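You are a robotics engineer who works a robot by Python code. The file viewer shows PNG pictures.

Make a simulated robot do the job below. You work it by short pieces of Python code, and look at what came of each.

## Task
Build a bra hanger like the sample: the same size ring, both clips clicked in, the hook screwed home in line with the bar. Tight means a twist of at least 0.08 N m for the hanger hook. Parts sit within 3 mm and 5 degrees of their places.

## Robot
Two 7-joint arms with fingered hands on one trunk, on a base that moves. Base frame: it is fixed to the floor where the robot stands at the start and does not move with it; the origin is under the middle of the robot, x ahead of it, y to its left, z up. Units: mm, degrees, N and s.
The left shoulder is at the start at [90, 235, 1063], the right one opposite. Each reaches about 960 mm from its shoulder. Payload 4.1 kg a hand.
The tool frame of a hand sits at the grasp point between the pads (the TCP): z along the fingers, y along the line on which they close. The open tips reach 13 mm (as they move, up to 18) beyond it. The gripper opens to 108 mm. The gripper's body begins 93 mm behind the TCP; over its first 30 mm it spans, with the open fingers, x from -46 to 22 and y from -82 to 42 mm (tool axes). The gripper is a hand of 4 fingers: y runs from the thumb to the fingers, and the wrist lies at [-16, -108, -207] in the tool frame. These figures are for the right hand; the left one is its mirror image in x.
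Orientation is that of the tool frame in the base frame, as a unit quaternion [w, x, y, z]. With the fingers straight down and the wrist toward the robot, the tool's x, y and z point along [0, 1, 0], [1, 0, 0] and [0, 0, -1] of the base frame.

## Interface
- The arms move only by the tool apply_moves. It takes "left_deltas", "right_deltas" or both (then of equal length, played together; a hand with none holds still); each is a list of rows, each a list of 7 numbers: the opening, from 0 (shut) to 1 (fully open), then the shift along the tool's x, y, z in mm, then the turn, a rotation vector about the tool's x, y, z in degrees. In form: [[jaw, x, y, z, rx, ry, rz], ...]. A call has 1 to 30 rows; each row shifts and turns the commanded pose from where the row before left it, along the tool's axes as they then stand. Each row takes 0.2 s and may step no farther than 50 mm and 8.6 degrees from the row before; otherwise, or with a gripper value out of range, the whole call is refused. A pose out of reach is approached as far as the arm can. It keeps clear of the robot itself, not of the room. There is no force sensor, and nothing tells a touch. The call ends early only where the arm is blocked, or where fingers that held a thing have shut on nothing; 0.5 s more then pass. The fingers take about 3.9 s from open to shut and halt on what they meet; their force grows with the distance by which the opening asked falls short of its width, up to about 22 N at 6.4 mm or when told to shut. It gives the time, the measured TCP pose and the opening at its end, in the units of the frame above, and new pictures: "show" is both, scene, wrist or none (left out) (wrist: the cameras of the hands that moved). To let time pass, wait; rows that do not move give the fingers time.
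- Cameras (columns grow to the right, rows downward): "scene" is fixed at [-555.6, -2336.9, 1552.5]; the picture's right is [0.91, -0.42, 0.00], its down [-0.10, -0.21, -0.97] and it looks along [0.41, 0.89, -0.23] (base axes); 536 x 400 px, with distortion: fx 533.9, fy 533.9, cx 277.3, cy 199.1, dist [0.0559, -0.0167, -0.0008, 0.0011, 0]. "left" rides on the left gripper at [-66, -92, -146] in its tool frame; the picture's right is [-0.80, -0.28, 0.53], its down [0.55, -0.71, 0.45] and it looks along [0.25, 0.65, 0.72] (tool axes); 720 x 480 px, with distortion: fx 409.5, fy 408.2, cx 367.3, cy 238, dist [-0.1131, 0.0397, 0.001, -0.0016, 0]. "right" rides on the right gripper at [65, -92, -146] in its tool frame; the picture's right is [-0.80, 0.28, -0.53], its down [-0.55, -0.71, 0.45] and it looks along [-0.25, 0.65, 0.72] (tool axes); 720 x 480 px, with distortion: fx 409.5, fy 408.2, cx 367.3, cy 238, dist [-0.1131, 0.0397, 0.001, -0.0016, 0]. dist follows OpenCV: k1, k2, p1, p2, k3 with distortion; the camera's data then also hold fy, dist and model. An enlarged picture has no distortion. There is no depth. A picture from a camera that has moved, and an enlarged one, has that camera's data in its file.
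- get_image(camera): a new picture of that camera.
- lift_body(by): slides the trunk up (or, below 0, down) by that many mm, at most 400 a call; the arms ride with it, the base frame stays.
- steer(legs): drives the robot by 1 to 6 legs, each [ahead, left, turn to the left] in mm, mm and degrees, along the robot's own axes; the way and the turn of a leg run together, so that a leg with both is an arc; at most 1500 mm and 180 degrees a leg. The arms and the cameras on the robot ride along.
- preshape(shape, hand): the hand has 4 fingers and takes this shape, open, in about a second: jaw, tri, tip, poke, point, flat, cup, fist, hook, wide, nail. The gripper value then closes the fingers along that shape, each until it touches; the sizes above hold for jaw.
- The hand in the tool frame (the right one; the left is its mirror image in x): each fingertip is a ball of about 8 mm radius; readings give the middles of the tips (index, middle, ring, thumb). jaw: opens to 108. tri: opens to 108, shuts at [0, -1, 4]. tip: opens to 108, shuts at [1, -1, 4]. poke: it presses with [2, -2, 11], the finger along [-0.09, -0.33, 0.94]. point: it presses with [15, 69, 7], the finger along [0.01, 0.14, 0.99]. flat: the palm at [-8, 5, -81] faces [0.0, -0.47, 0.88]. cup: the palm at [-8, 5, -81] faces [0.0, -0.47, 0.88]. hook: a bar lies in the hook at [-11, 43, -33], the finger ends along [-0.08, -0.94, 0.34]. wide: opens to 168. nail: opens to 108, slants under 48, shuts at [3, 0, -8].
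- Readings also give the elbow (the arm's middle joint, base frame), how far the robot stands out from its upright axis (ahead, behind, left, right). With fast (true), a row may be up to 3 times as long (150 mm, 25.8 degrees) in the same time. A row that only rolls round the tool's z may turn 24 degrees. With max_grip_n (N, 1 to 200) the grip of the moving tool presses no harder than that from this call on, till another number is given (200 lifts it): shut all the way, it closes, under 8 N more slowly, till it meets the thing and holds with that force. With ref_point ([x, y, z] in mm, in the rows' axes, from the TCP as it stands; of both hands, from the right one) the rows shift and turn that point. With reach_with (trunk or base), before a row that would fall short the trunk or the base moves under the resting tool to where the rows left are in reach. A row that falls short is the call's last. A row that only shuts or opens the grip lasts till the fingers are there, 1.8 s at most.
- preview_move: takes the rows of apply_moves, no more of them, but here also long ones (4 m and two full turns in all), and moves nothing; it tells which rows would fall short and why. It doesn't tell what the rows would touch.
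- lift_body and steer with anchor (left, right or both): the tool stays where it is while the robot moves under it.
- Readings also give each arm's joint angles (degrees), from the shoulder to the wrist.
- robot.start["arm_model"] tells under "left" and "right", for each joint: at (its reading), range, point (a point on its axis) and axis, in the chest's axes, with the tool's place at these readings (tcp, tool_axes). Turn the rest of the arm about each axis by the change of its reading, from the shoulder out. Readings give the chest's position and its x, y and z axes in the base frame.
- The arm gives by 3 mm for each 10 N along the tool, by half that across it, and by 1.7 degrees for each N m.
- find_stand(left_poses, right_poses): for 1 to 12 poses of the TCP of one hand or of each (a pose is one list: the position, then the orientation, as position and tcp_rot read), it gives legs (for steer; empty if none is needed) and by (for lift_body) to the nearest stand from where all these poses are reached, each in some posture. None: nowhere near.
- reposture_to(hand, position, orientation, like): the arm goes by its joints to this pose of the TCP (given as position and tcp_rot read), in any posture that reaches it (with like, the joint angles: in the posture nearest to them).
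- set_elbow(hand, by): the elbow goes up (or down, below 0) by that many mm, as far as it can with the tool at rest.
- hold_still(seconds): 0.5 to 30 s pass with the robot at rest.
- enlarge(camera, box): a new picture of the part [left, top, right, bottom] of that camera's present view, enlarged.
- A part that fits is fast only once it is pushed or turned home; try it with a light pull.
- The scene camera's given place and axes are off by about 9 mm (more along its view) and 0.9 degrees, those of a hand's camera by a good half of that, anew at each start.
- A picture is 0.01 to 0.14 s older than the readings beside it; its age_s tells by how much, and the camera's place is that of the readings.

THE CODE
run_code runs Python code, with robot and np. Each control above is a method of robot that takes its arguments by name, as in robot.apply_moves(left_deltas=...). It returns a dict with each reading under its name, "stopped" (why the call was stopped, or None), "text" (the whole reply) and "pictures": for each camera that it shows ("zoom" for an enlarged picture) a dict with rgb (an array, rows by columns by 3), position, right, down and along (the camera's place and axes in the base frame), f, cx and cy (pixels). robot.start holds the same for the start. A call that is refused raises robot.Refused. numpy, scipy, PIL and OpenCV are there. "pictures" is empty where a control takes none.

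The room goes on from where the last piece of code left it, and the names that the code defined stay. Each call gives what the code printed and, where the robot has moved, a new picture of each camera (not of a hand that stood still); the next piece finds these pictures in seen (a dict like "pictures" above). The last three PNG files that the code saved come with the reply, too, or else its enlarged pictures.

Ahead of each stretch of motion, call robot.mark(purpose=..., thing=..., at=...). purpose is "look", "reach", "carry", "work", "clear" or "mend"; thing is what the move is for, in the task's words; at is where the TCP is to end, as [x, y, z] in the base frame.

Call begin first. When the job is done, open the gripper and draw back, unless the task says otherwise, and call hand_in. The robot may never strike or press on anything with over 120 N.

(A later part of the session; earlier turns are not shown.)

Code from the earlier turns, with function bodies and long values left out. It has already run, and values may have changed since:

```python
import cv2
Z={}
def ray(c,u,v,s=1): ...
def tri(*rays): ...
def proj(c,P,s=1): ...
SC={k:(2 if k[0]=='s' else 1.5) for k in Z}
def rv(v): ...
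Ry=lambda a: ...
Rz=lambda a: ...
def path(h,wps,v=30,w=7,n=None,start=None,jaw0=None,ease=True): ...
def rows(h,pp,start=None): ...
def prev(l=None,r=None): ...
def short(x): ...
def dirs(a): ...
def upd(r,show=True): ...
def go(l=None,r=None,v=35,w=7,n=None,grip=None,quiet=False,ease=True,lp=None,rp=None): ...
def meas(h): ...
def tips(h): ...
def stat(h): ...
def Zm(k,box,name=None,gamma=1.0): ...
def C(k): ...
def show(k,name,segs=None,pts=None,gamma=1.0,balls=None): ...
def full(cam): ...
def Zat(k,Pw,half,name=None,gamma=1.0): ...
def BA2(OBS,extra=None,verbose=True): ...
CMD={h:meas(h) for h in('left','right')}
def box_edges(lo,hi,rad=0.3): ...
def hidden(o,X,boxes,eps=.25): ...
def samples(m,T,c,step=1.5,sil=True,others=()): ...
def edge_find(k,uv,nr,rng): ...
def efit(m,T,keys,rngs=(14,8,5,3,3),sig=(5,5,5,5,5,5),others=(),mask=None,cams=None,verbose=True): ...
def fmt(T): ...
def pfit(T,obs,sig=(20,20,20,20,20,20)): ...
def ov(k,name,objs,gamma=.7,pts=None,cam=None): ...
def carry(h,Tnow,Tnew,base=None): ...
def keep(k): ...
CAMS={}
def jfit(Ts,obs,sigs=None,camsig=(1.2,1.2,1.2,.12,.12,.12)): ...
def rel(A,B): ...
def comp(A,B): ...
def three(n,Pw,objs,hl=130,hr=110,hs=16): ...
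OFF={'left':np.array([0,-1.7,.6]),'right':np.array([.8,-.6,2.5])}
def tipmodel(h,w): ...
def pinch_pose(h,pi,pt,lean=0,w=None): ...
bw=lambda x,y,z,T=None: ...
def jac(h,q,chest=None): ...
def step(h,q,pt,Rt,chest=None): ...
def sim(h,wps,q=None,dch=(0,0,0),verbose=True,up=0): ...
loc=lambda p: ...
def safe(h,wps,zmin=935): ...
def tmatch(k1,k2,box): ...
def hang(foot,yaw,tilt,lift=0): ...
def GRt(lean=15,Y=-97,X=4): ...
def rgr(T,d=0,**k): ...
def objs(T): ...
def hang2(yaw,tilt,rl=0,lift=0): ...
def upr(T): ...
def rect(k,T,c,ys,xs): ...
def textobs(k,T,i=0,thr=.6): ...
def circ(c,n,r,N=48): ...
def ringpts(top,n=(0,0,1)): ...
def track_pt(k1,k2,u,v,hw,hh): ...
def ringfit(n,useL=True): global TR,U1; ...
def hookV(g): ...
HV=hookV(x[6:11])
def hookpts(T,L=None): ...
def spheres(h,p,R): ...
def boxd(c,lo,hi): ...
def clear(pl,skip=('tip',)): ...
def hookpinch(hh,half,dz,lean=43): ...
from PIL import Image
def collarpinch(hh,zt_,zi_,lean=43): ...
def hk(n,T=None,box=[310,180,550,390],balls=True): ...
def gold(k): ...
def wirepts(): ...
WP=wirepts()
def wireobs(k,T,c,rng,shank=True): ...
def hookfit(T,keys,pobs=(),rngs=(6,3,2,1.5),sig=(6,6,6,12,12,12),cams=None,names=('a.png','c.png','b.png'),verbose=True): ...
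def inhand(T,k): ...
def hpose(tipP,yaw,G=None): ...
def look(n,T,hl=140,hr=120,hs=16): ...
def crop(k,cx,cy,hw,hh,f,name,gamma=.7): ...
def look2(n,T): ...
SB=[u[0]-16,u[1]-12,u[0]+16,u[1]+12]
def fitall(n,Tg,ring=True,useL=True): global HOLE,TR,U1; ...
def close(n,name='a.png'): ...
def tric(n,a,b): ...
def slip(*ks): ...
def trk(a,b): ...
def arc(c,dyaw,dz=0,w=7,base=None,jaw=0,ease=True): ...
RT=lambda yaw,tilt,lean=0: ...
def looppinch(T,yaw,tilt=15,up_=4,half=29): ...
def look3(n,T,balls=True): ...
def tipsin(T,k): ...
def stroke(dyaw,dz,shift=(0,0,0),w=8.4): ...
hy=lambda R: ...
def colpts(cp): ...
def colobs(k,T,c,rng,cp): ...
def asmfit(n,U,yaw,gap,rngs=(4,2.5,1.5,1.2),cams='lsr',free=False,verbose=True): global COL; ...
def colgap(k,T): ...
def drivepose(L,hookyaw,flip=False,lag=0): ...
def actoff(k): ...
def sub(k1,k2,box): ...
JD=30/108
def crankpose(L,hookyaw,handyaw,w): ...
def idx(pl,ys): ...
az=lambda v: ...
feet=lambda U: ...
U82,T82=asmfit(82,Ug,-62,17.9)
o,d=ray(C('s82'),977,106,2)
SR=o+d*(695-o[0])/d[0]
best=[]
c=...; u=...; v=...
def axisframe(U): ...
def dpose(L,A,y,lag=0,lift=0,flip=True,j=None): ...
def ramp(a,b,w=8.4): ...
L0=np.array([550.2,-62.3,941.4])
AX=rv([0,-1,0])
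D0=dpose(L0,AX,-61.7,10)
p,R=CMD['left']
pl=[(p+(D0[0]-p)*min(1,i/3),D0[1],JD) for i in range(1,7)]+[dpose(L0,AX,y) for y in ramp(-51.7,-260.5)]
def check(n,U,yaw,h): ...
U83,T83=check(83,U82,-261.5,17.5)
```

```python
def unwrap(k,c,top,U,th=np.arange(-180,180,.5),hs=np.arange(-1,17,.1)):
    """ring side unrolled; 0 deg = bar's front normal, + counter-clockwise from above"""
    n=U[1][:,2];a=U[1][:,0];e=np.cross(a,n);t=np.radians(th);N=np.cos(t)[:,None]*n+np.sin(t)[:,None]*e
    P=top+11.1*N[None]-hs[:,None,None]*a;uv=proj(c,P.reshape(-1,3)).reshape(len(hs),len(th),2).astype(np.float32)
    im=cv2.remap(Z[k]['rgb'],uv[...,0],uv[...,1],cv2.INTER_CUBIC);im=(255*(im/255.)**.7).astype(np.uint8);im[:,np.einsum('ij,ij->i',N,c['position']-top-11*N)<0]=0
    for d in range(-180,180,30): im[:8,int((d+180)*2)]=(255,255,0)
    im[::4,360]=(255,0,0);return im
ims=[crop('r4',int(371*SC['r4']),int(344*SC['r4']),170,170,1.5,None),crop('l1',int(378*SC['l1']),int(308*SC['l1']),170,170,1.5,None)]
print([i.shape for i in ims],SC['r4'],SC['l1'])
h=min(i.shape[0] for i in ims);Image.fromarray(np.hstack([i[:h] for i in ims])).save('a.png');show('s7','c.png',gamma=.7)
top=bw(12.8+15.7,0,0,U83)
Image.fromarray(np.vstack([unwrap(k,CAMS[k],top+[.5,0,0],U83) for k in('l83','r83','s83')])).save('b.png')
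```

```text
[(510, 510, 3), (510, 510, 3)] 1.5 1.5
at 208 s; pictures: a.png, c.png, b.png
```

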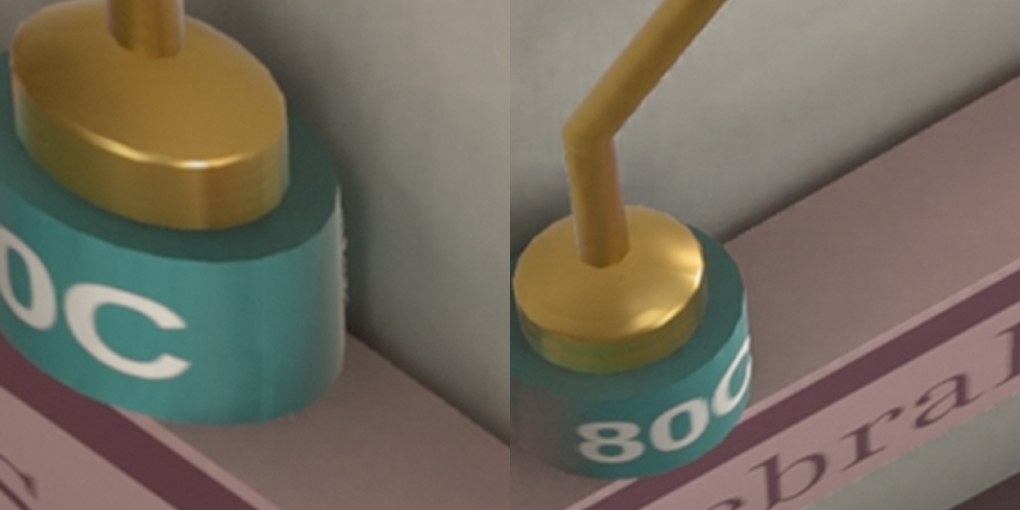

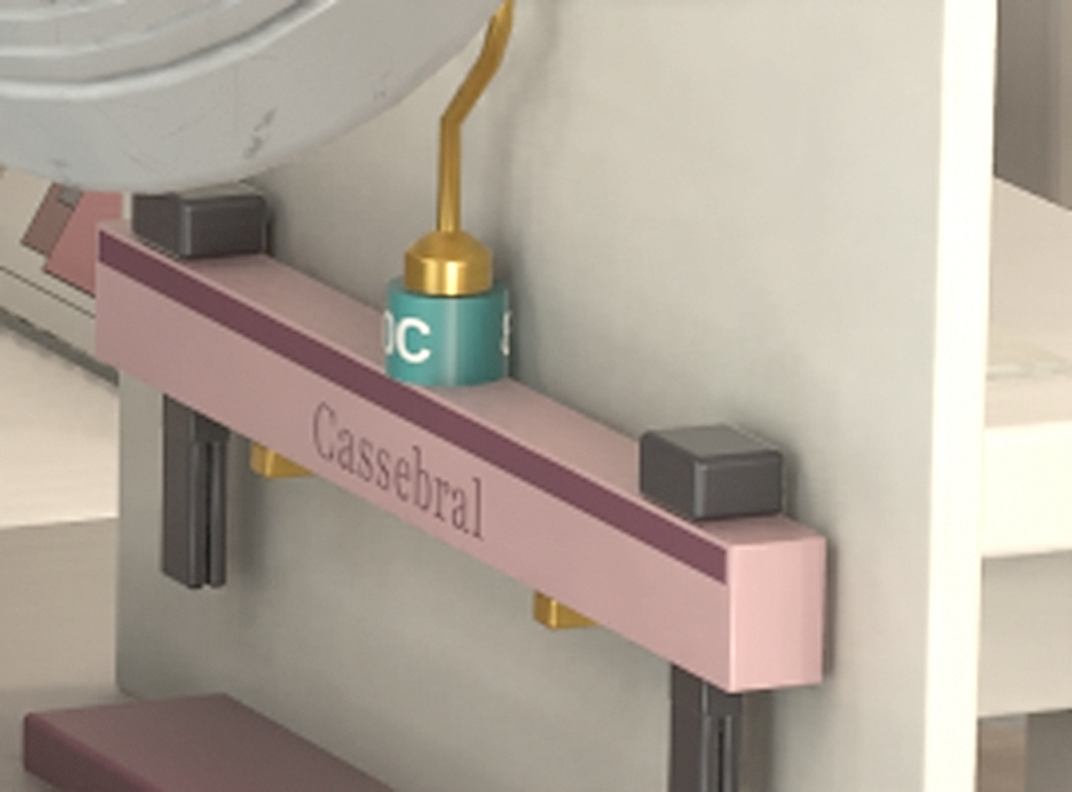

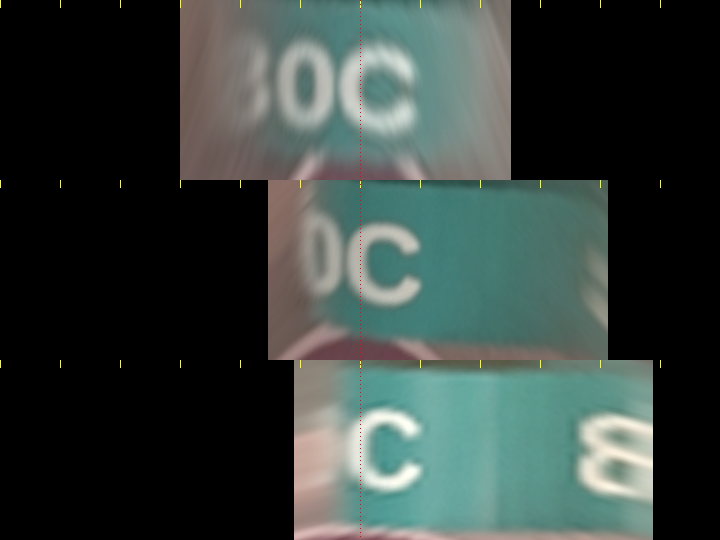

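```python
OFF['left']=np.array([0,.6,-.6]);L0=np.array([550.5,-61.6,940.7]);AX=rv([0,-1.2,0]);YH=-260.5
lags=ramp(0,360);pl=[dpose(L0,AX,YH,l,lift=float(np.interp(l,[0,5,60,340,352,360],[0,0,30,30,27,20]))) for l in lags]
pl+=[dpose(L0,AX,YH,360+l,lift=h) for l,h in((6,11),(8,3),(6,0))]
n1=len(pl)
pl2=[dpose(L0+[0,0,-.8*(360-l)/360],AX,YH,l) for l in ramp(366,0)]
print(n1,len(pl2),clear(pl),clear(pl2));print(short(prev(l=pl[::-2][::-1])));sim('left',[pl[i] for i in(10,20,30,40,-4,-2)]+pl2[10::11]);
```

```text
47 45 {'sample': (63, 'knuck', 4), 'right': (34, 'knuck', 31), 'hanger': (77, 'pip', 0), 'table': (151, 'pip', 46)} {'sample': (58, 'knuck', 38), 'right': (27, 'knuck', 12), 'hanger': (73, 'pip', 29), 'table': (149, 'pip', 26)}
every row is in reach
left start [ 102.   38.  -90.   93.  -85.   55. -157.] elbow [ 454.  306. 1250.]
  [552. -63. 977.] [ 117.   28. -100.   88.  -83.   79.  -66.] err 0 elbow [ 433.  220. 1322.] min z 1255 wrist [ 492.  -83. 1202.]
  [550. -60. 976.] [ 115.   21. -106.   71.  -54.   94.   -1.] err 0 elbow [ 442.  180. 1296.] min z 1296 wrist [ 560. -117. 1203.]
  [548. -61. 976.] [ 113.   28. -111.   75.  -31.   73.   68.] err 0 elbow [ 447.  230. 1292.] min z 1285 wrist [ 602.  -53. 1204.]
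  [549. -64. 976.] [ 128.   33. -130.   95.  -23.   28.  142.] err 0 elbow [ 396.  239. 1382.] min z 1294 wrist [ 542.   -5. 1203.]
  [550. -64. 966.] [ 135.   28. -140.  100.  -18.   19.  161.] err 0 elbow [ 372.  199. 1410.] min z 1387 wrist [ 522.  -10. 1193.]
  [550. -64. 949.] [ 136.   24. -143.  101.  -15.   14.  168.] err 0 elbow [ 368.  175. 1411.] min z 1411 wrist [ 515.  -14. 1175.]
  [548. -62. 946.] [ 111.   31. -112.   80.  -31.   59.   89.] err 0 elbow [ 449.  250. 1285.] min z 1285 wrist [ 594.  -31. 1174.]
  [551. -60. 946.] [ 111.   21. -106.   70.  -51.   91.   13.] err 0 elbow [ 452.  183. 1270.] min z 1264 wrist [ 575. -111. 1173.]
  [552. -62. 946.] [ 115.   26. -101.   87.  -83.   80.  -58.] err 0 elbow [ 442.  209. 1304.] min z 1271 wrist [ 496.  -90. 1171.]
  [550. -64. 946.] [ 103.   37.  -91.   93.  -85.   55. -152.] err 0 elbow [ 453.  303. 1254.] min z 1254 wrist [ 519.  -12. 1172.]
at 208 s; pictures: scene
```

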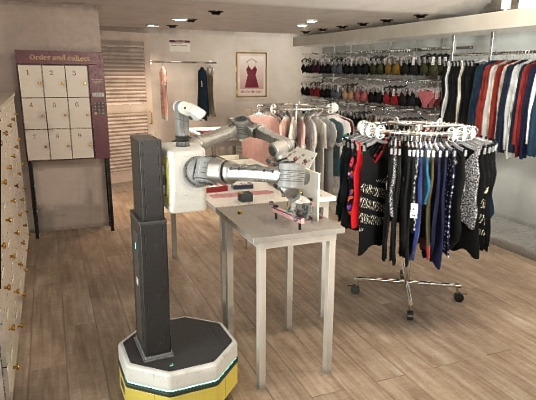

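```python
robot.mark(purpose='reach',thing='hanger hook',at=[float(x) for x in pl[-1][0]])
go(lp=pl)
U84,T84=check(84,U83,97.6,17.3)
```

```text
t 218.3 left pos [551.3 -64.3 942.7] err [ 1.109 -0.147 -3.773] rot err [0.11, -0.28, -0.39] w 31.1 
  q [136.9, 23.5, -144.4, 103.2, -8.9, 12.0, 159.2] elbow [365.0, 176.6, 1409.9] chest [4.4, -1.7, 1120.0] 
  tips [[-0.5, 22.7, 3.7], [9.6, -4.0, -48.8], [26.7, -6.9, -59.8], [1.1, -23.1, 3.0]]
84 bar [552.  -61.2 852.7] yaw 98.2 up [-0.021  0.003  1.   ] | hook yaw 98.3 rel 0.2 (sd 0.8) height 17.35 (sd 0.22) loop c [550.2 -60.9 940.7] n 59 71 7 rms 0.52 cam [ 0.2 -0.   0.9 -0.1  0.  -0.1  1.1 -0.1  0.5]
tips in hook frame [[-21.5, -12.3, 51.8], [16.3, 11.0, 63.1]]
actual-cmd [ 1.3 -0.2 -2.9] gap measure 19.00 (array([537.9,  44.4, 802.3]), array([ 568.2, -167.1,  803.6]))
at 218 s; pictures: scene, left, a.png, c.png, b.png
```

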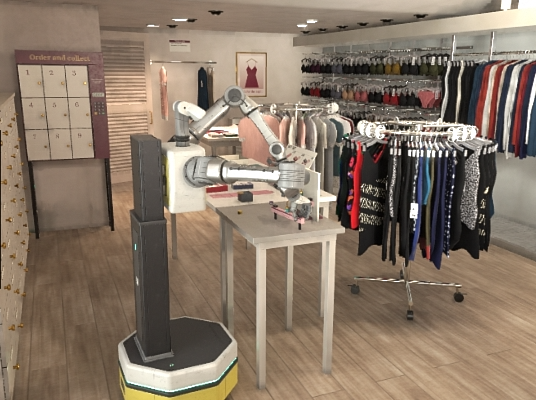

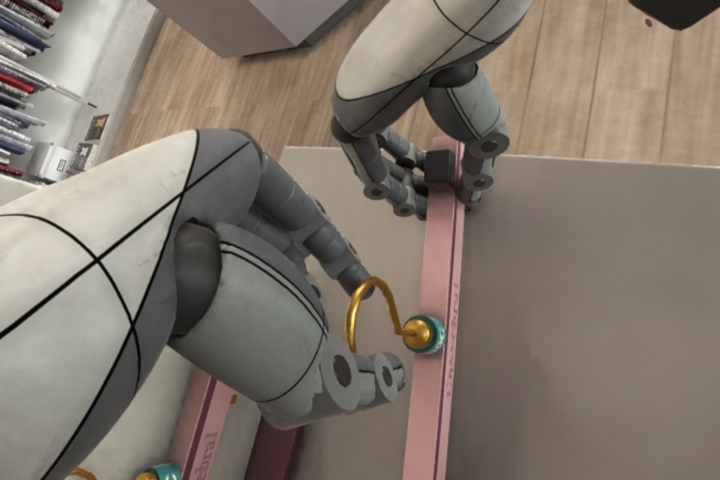

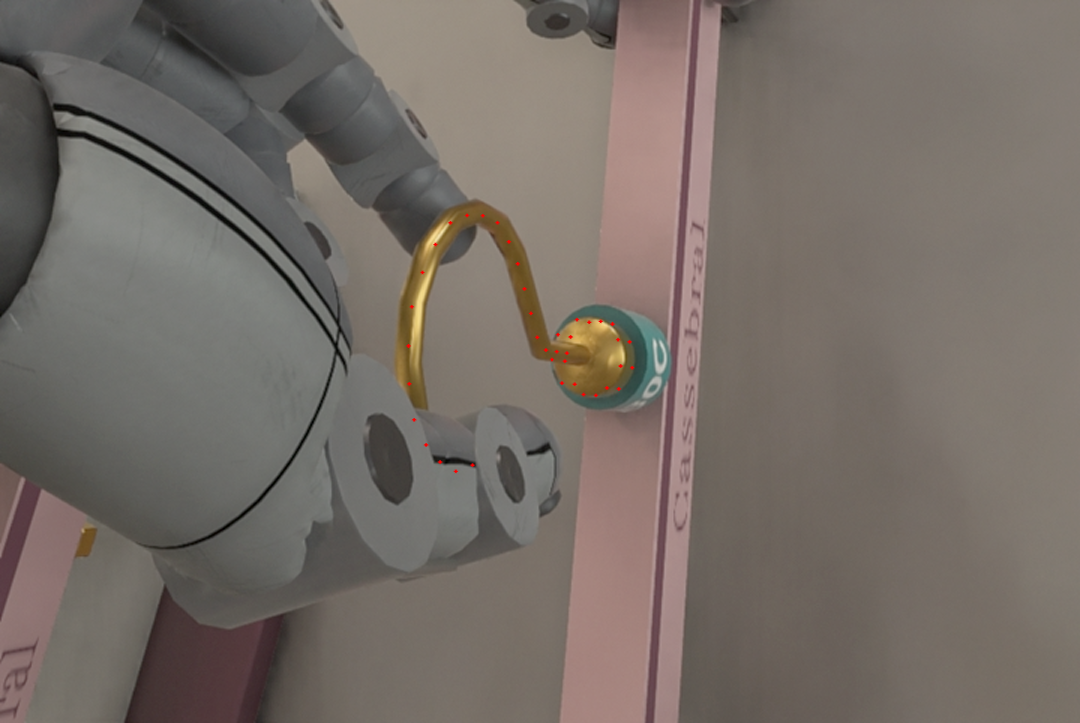

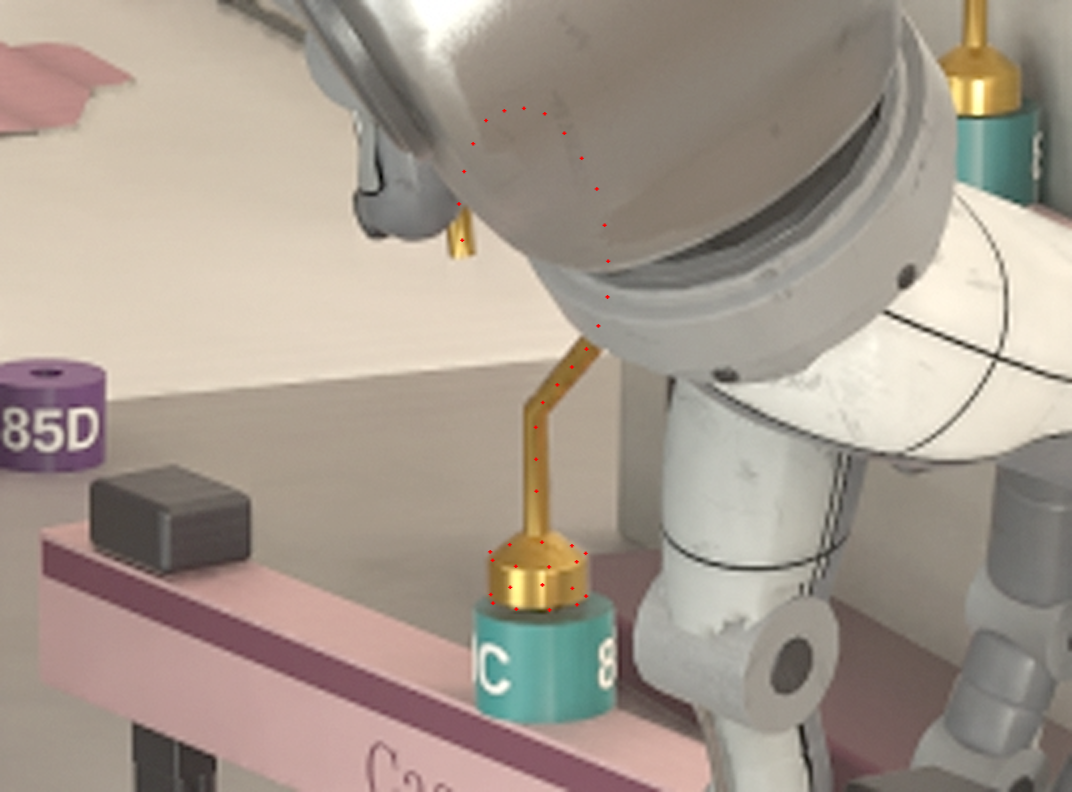

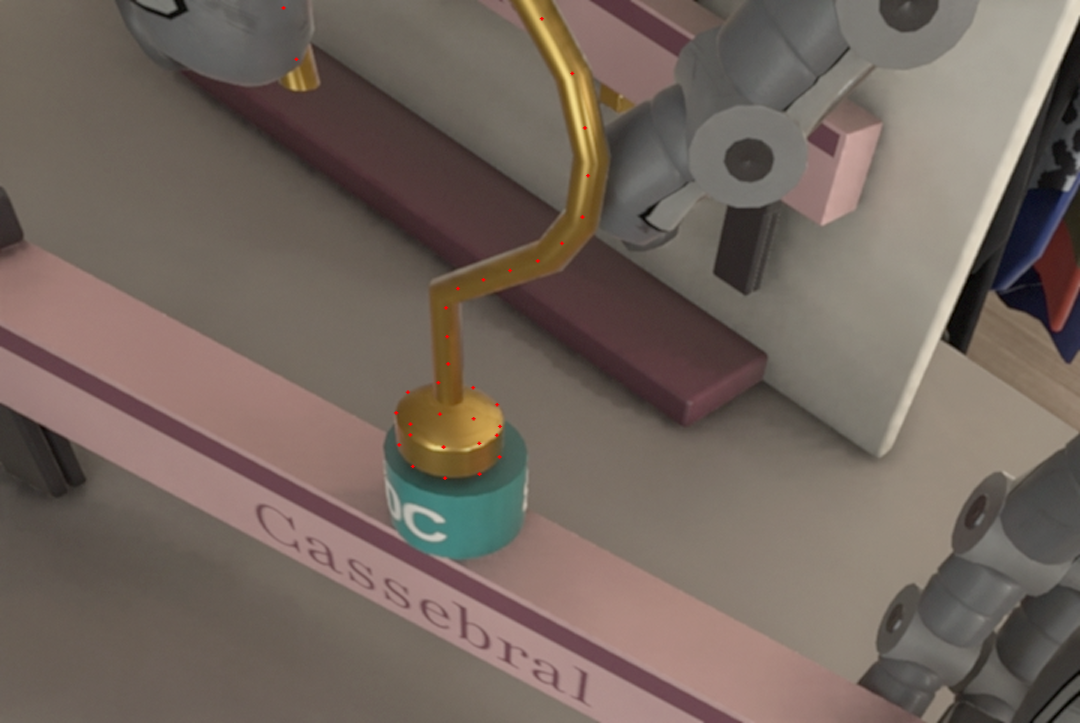

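```python
OFF['left']=np.array([.5,.3,-1.8]);L0=np.array([550.4,-61.1,940.7])
pl2=[dpose(L0+[0,0,-.8*(360-l)/360],AX,YH,l) for l in ramp(366,0)]
robot.mark(purpose='work',thing='hanger hook',at=[float(x) for x in pl2[-1][0]])
go(lp=pl2)
U85,T85=check(85,U84,97.6,16.5)
```

```text
t 228.3 left pos [550.  -63.  941.2] err [ 0.612  0.321 -5.669] rot err [0.25, -0.49, -0.3] w 29.9 
  q [103.9, 37.6, -92.8, 93.4, -83.5, 52.5, -157.0] elbow [447.2, 306.3, 1257.7] chest [4.6, -1.3, 1119.6] 
  tips [[-0.8, 22.0, 3.5], [9.6, -4.0, -48.8], [26.7, -6.9, -59.8], [1.1, -23.1, 3.0]]
85 bar [552.1 -60.9 852.7] yaw 98.3 up [-0.016  0.004  1.   ] | hook yaw 97.7 rel -0.6 (sd 0.9) height 16.50 (sd 0.24) loop c [550.6 -60.6 939.8] n 62 70 7 rms 0.62 cam [-0.5  0.4  0.3 -0.  -0.  -0.1  0.9 -0.2  0.7]
tips in hook frame [[-20.3, -7.9, 51.0], [19.0, 11.4, 61.9]]
actual-cmd [ 0.2  0.7 -5.3] gap measure 18.05 (array([537.4,  44.6, 802.3]), array([ 568.3, -166.8,  803.6]))
at 228 s; pictures: scene, left, a.png, c.png, b.png
```

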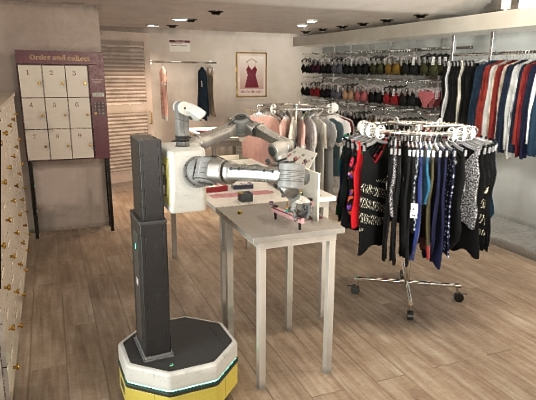

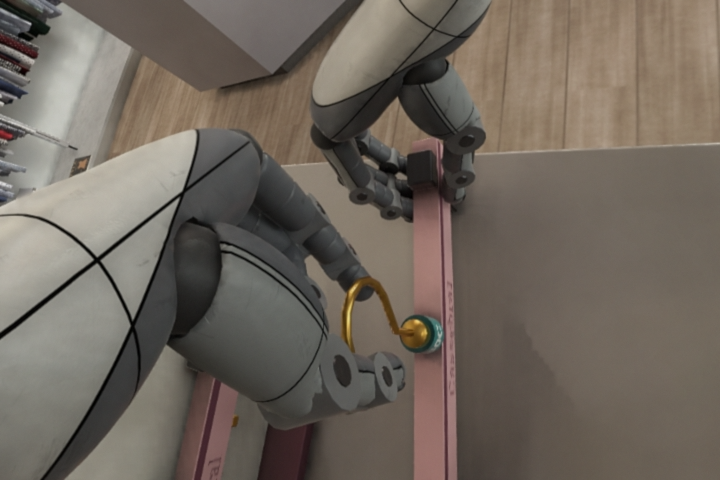

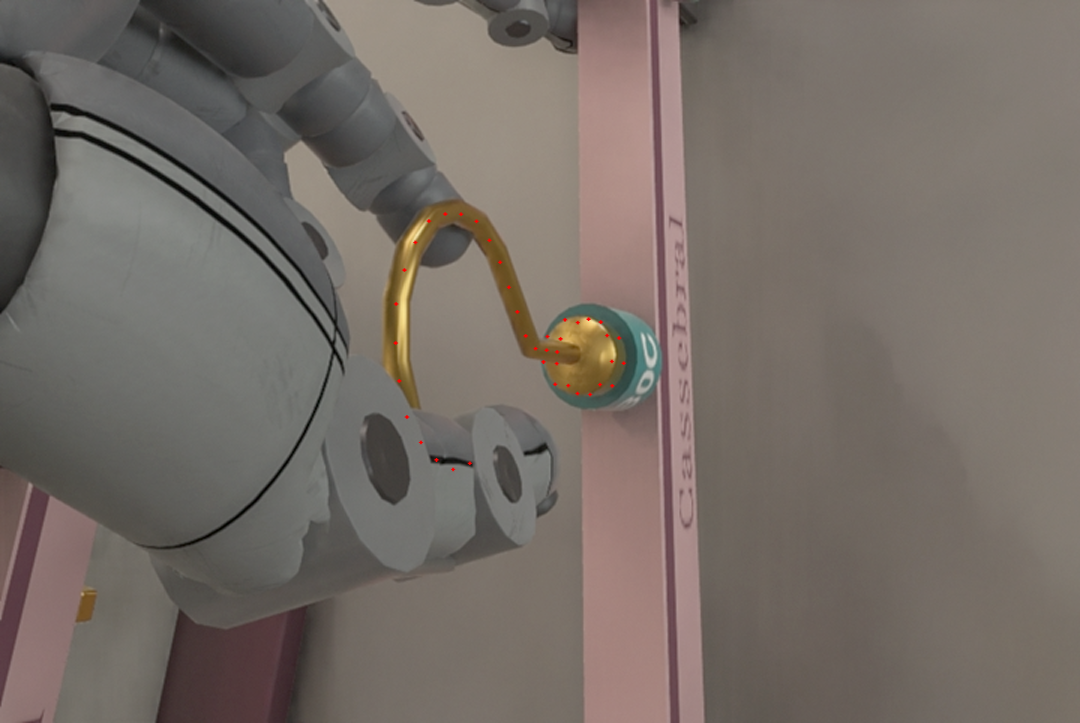

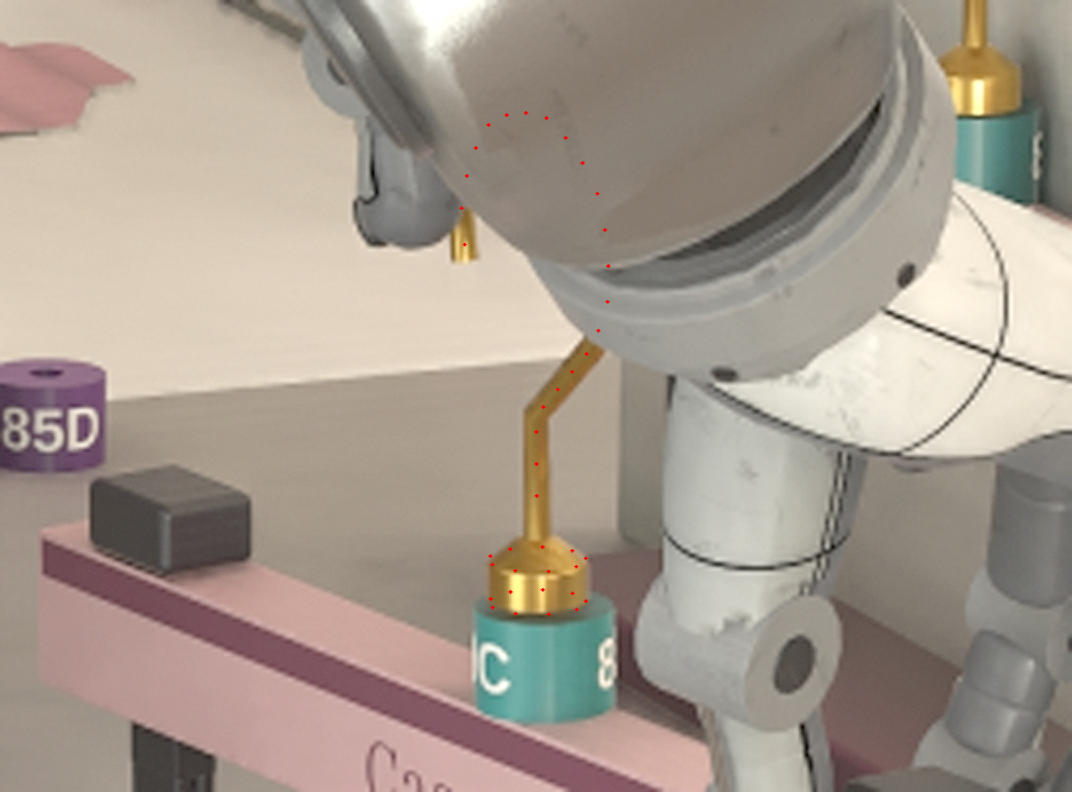

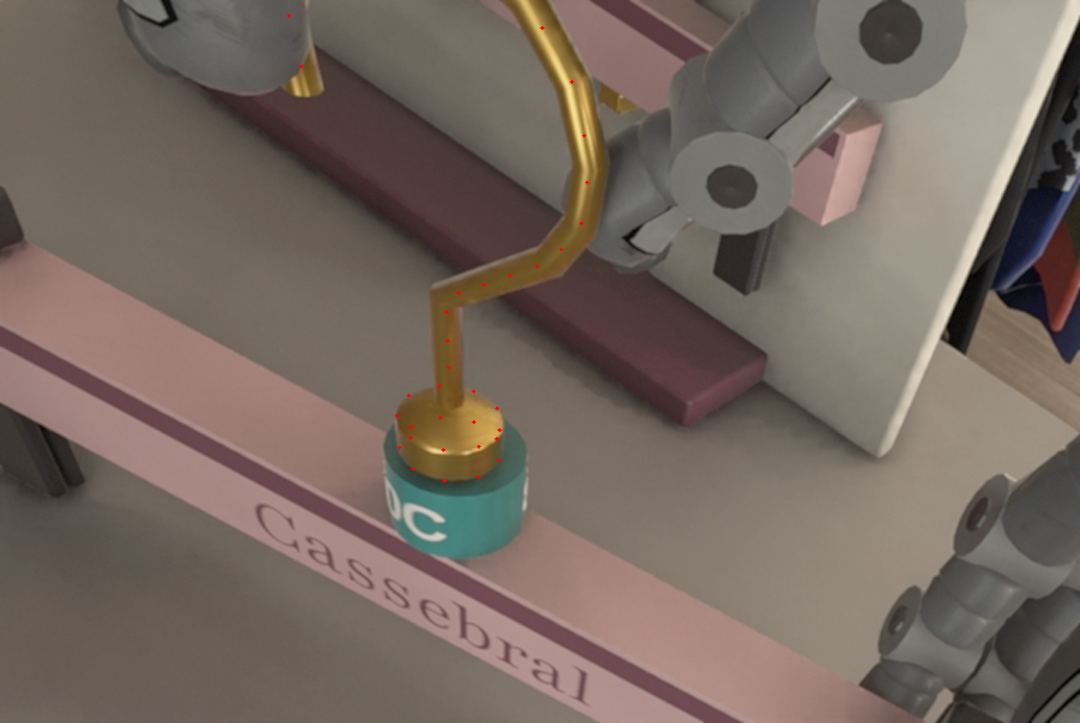

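```python
def fingers(p,R,j):
    i,t=tipmodel('left',j*108)
    S=[('ttip',t,9),('t1',t+[0,-6,-11],10),('tIP',t+[0,-13,-21],13),('tMCP',np.array([0,min(-52,t[1]-20),-48]),17),('thenar',np.array([0,-40,-65]),24),('itip',i,7.5),('iDIP',i+[0,10,-17],10),('iPIP',np.array([-5,max(35,i[1]+15),-40]),11),('knuck',np.array([-8,25,-80]),20),('mid',np.array([10,-4,-50]),9),('midD',np.array([10,12,-36]),10)]
    return [(n,p+OFF['left']+R@c,r) for n,c,r in S]
def hookclear(pl,T):
    W=np.concatenate([[[0,0,z] for z in range(10,17,2)],WP,HV[-1:]])@T[1].T+T[0]
    return [min((int(round(np.linalg.norm(W-c,axis=1).min()-r-2)),n) for n,c,r in fingers(*a)) for a in pl]
OFF['left']=np.array([.5,.3,-5]);L0=np.array([550.5,-60.8,939.8])
RC=bw(12.8+11,0,0,U85)+[.5,0,0]
def ringpose(yaw,out=0,upz=0,lean=52):
    a=Rz(yaw)@[1,0,0];e=Rz(yaw)@[0,1,0];zt=rv(-a*lean)@[0,0,-1.];c=RC+2*zt+out*e+[0,0,upz]+1.0*a
    return pinch_pose('left',c+17.5*a,c-17.5*a,lean=-lean)[:2]
lags=ramp(0,340)[:-1];pl=[dpose(L0,AX,YH,l,lift=float(np.interp(l,[0,5,60],[-3,-3,30]))) for l in lags]
JR=40/108
tr=path('left',[ringpose(-44,22,96,16)+(JR,),ringpose(-37,38,68,36)+(JR,),ringpose(-35,24,24,50)+(JR,),ringpose(-35)+(JR,12)],start=pl[-1][:2],jaw0=JD,v=20,w=8)
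print(len(tr),hookclear(pl[-3:]+tr,T85));print(clear(tr),clear([ringpose(-15)+(0,)]));print(short(prev(l=pl[2::3]+tr)))
sim('left',[pl[i] for i in(10,20,30,-1)]+tr[::2]+[tr[-1],ringpose(-15)]);print(tr[-1][1])
```

```text
15 [(5, 'itip'), (4, 'itip'), (4, 'itip'), (5, 'itip'), (7, 'itip'), (11, 'itip'), (12, 'ttip'), (13, 'ttip'), (14, 'ttip'), (15, 'ttip'), (15, 'ttip'), (15, 'ttip'), (14, 'ttip'), (21, 'ttip'), (22, 'ttip'), (20, 'ttip'), (20, 'ttip'), (21, 'ttip')]
{'sample': (21, 'knuck', 9), 'right': (61, 'pip', 0), 'hanger': (22, 'thumbbase', 14), 'table': (66, 'pip', 14)} {'sample': (58, 'knuck', 0), 'right': (73, 'tip', 0), 'hanger': (17, 'pip', 0), 'table': (66, 'pip', 0)}
every row is in reach
left start [ 104.   38.  -93.   93.  -84.   52. -157.] elbow [ 451.  303. 1260.]
  [551. -62. 980.] [ 119.   28. -103.   88.  -80.   76.  -68.] err 0 elbow [ 426.  216. 1336.] min z 1265 wrist [ 491.  -82. 1205.]
  [550. -59. 980.] [ 118.   21. -110.   72.  -51.   91.   -4.] err 0 elbow [ 434.  174. 1312.] min z 1312 wrist [ 558. -117. 1207.]
  [548. -60. 980.] [ 116.   27. -116.   76.  -26.   72.   63.] err 0 elbow [ 439.  221. 1310.] min z 1302 wrist [ 601.  -54. 1208.]
  [548. -63. 980.] [ 130.   32. -134.   96.  -14.   28.  132.] err 0 elbow [ 389.  231. 1391.] min z 1311 wrist [ 545.   -4. 1207.]
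  [550. -62. 980.] [ 130.   33. -134.   97.  -13.   26.  133.] err 0 elbow [ 391.  238. 1390.] min z 1390 wrist [ 546.    4. 1205.]
  [557. -57. 980.] [ 127.   37. -134.  101.   -9.   18.  139.] err 0 elbow [ 393.  270. 1383.] min z 1383 wrist [ 546.   36. 1194.]
  [564. -51. 979.] [ 125.   41. -134.  106.   -5.    9.  145.] err 0 elbow [ 394.  302. 1373.] min z 1373 wrist [ 539.   66. 1181.]
  [570. -42. 976.] [ 119.   47. -130.  109.   -2.    4.  149.] err 0 elbow [ 400.  346. 1344.] min z 1344 wrist [ 540.   99. 1161.]
  [576. -31. 952.] [ 103.   53. -119.  108.   -0.    6.  147.] err 0 elbow [ 413.  404. 1264.] min z 1264 wrist [ 560.  141. 1110.]
  [569. -38. 914.] [  87.   53. -107.  105.    1.    7.  144.] err 0 elbow [ 418.  432. 1173.] min z 1173 wrist [ 565.  157. 1044.]
  [561. -50. 891.] [  80.   52. -102.  105.    1.    6.  142.] err 0 elbow [ 419.  434. 1130.] min z 1130 wrist [ 560.  152. 1010.]
  [553. -61. 883.] [  78.   50. -101.  105.    1.    5.  142.] err 0 elbow [ 421.  430. 1116.] min z 1116 wrist [554. 143. 998.]
  [553. -61. 883.] [  78.   50. -101.  105.    1.    5.  142.] err 0 elbow [ 421.  430. 1116.] min z 1116 wrist [554. 143. 998.]
  [553. -60. 883.] [ 72.  52. -96. 118.  -1. -24. 149.] err 0 elbow [ 407.  448. 1088.] min z 1088 wrist [484. 132. 998.]
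[[ 0.322  0.848 -0.421]
 [ 0.524 -0.53  -0.666]
 [-0.788 -0.006 -0.615]]
at 228 s; pictures: scene
```

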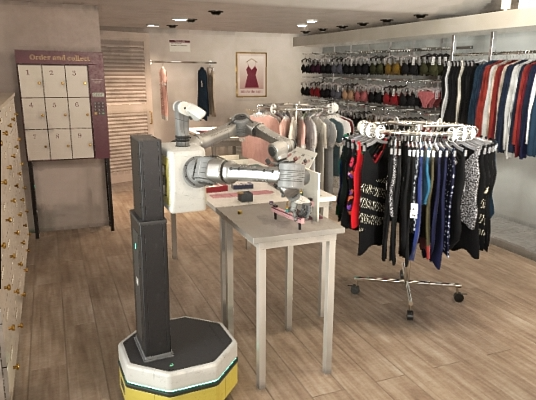

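```python
tr=path('left',[ringpose(-44,20,96,16)+(JR,),ringpose(-36,33,68,36)+(JR,),ringpose(-35,21,26,50)+(JR,),ringpose(-35,0,3)+(JR,12)],start=pl[-1][:2],jaw0=JD,v=20,w=8.2)
robot.mark(purpose='mend',thing='size ring',at=[float(x) for x in RC])
go(lp=pl+tr)
U86,T86=check(86,U85,97.7,16.5)
```

```text
t 240.3 left pos [553.6 -61.9 879.3] err [ 0.275 -1.089 -6.226] rot err [0.01, -0.38, -0.19] w 39.5 
  q [77.6, 50.3, -101.1, 106.0, 2.4, 4.0, 139.4] elbow [420.4, 432.5, 1112.5] chest [4.9, -0.1, 1117.7] 
  tips [[-0.2, 26.9, 3.8], [9.6, -4.0, -48.8], [26.7, -6.9, -59.8], [1.6, -28.4, 2.2]]
86 bar [550.9 -61.  852.7] yaw 98.6 up [-0.035  0.001  0.999] | hook yaw 99.1 rel 0.5 (sd 0.9) height 16.61 (sd 0.24) loop c [547.8 -60.9 939.8] n 47 70 4 rms 0.75 cam [ 0.   0.5  2.1 -0.1 -0.  -0.2  0.9 -0.3  0.8]
tips in hook frame [[-21.1, -21.7, -3.8], [17.2, 18.3, -2.6]]
actual-cmd [ 0.3 -0.6 -4.2] gap measure 17.93 (array([536.6,  44.6, 802.3]), array([ 568.6, -166.6,  803.5]))
at 240 s; pictures: scene, left, a.png, c.png, b.png
```

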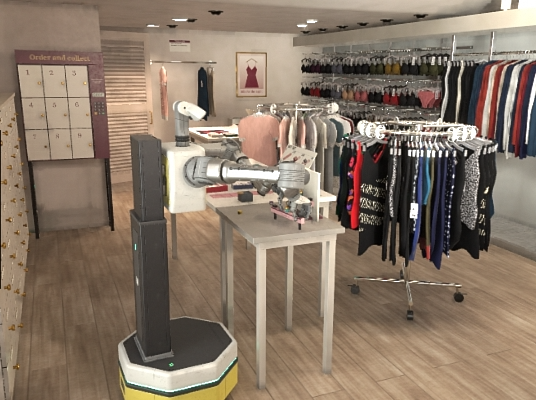

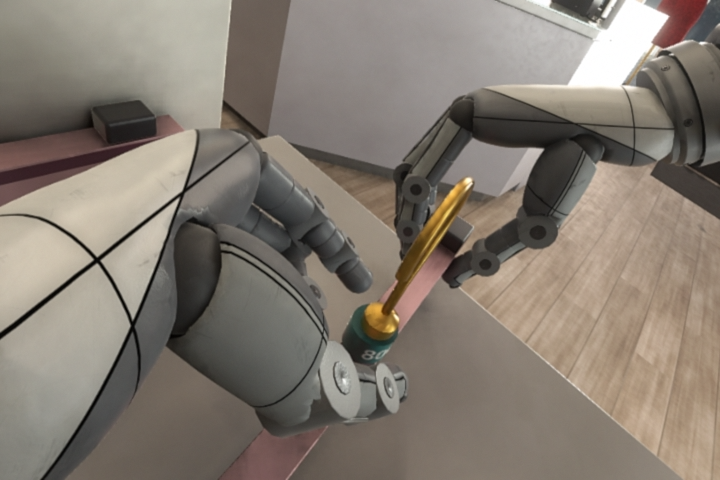

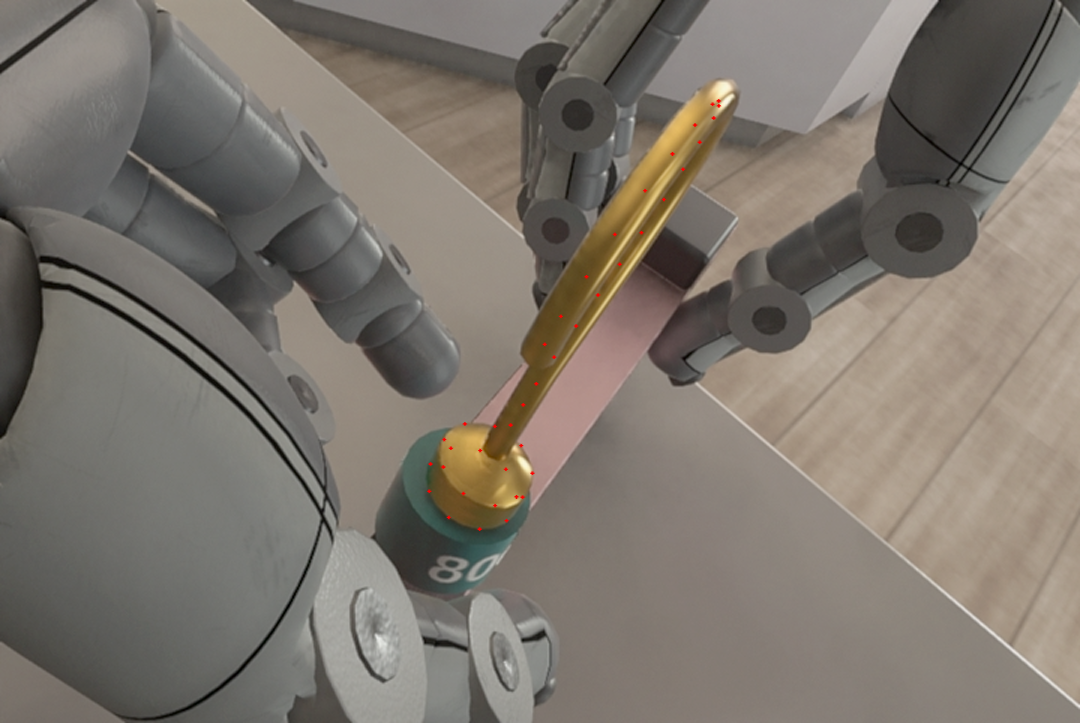

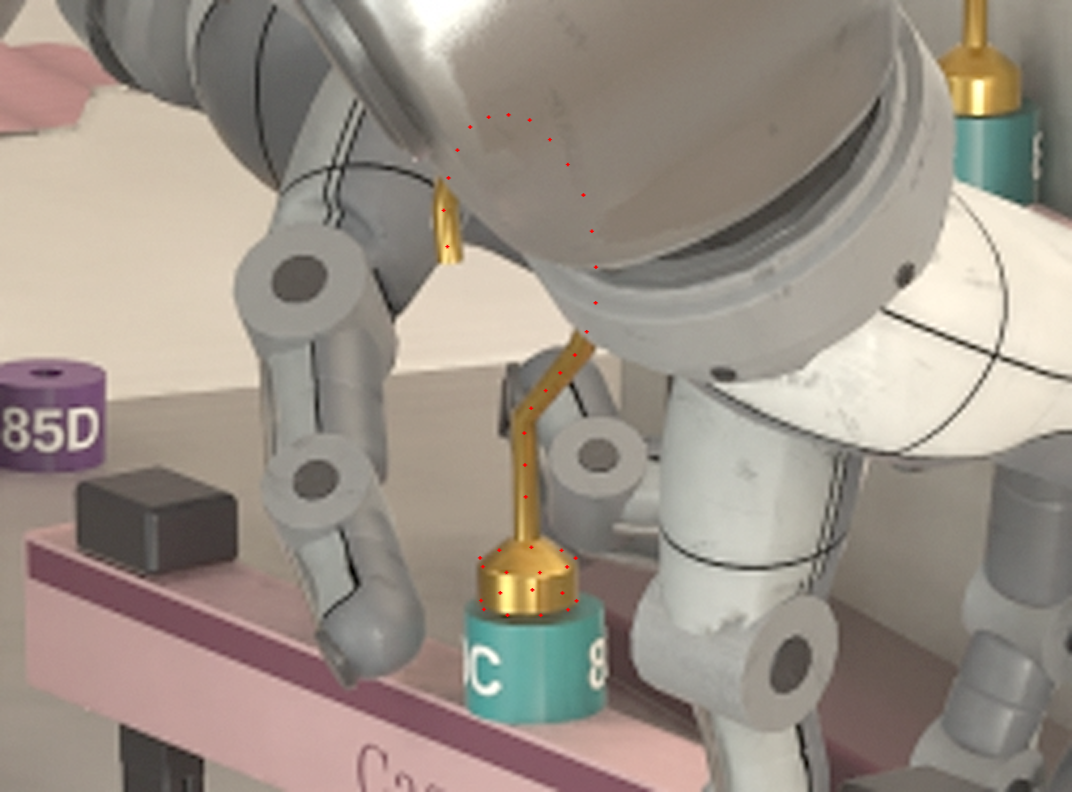

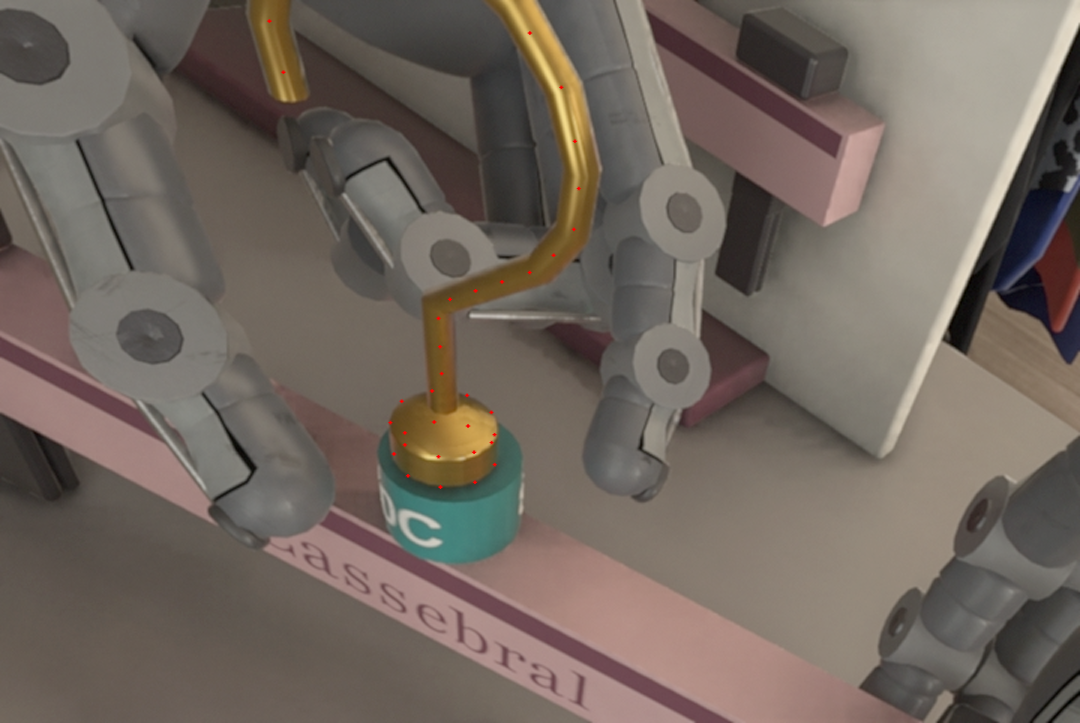

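```python
p,R=CMD['left'];p2=p+T86[1]@[1.1,.5,-3.3]
c=p2+R@[.3,-1,2.2]
pl=[(p2,R,32/108),(p2,R,0),(p2,R,0)]+arc(c,20.5,0,w=7,base=(p2,R))
go(lp=pl,grip=3)
U87,T87=check(87,U86,99,16.5)
def ringview(n,U):
    top=bw(12.8+15.7,0,0,U)
    Image.fromarray(cv2.resize(np.vstack([unwrap(c+str(n),CAMS[c+str(n)],top+[.3,0,0],U) for c in 'lrs']),None,fx=1.4,fy=1.4)).save('a.png')
ringview(87,U87)
```

```text
t 243.2 left pos [554.3 -58.8 875.1] err [ 1.907  0.469 -7.104] rot err [0.07, -0.33, 0.13] w 15.8 
  q [70.6, 51.5, -95.8, 118.2, -2.8, -25.7, 149.2] elbow [403.2, 447.6, 1079.3] chest [4.7, 0.0, 1117.4] 
  tips [[-0.8, 14.4, 4.0], [9.5, -3.8, -56.6], [26.5, -5.9, -66.2], [0.8, -18.5, 2.3]]
87 bar [551.6 -61.1 852.8] yaw 98.6 up [-0.029  0.001  1.   ] | hook yaw 98.5 rel -0.0 (sd 0.9) height 16.47 (sd 0.25) loop c [549.1 -61.  939.8] n 75 69 3 rms 0.59 cam [-0.2  0.3  0.5  0.  -0.1 -0.2 -0.2  0.5  1.1]
tips in hook frame [[-6.3, -15.8, -8.8], [7.2, 14.4, -8.1]]
actual-cmd [ 1.7  0.7 -6.6] gap measure 17.96 (array([537.1,  44.4, 802.4]), array([ 568.9, -166.8,  803.6]))
at 243 s; pictures: scene, left, c.png, b.png, a.png
```

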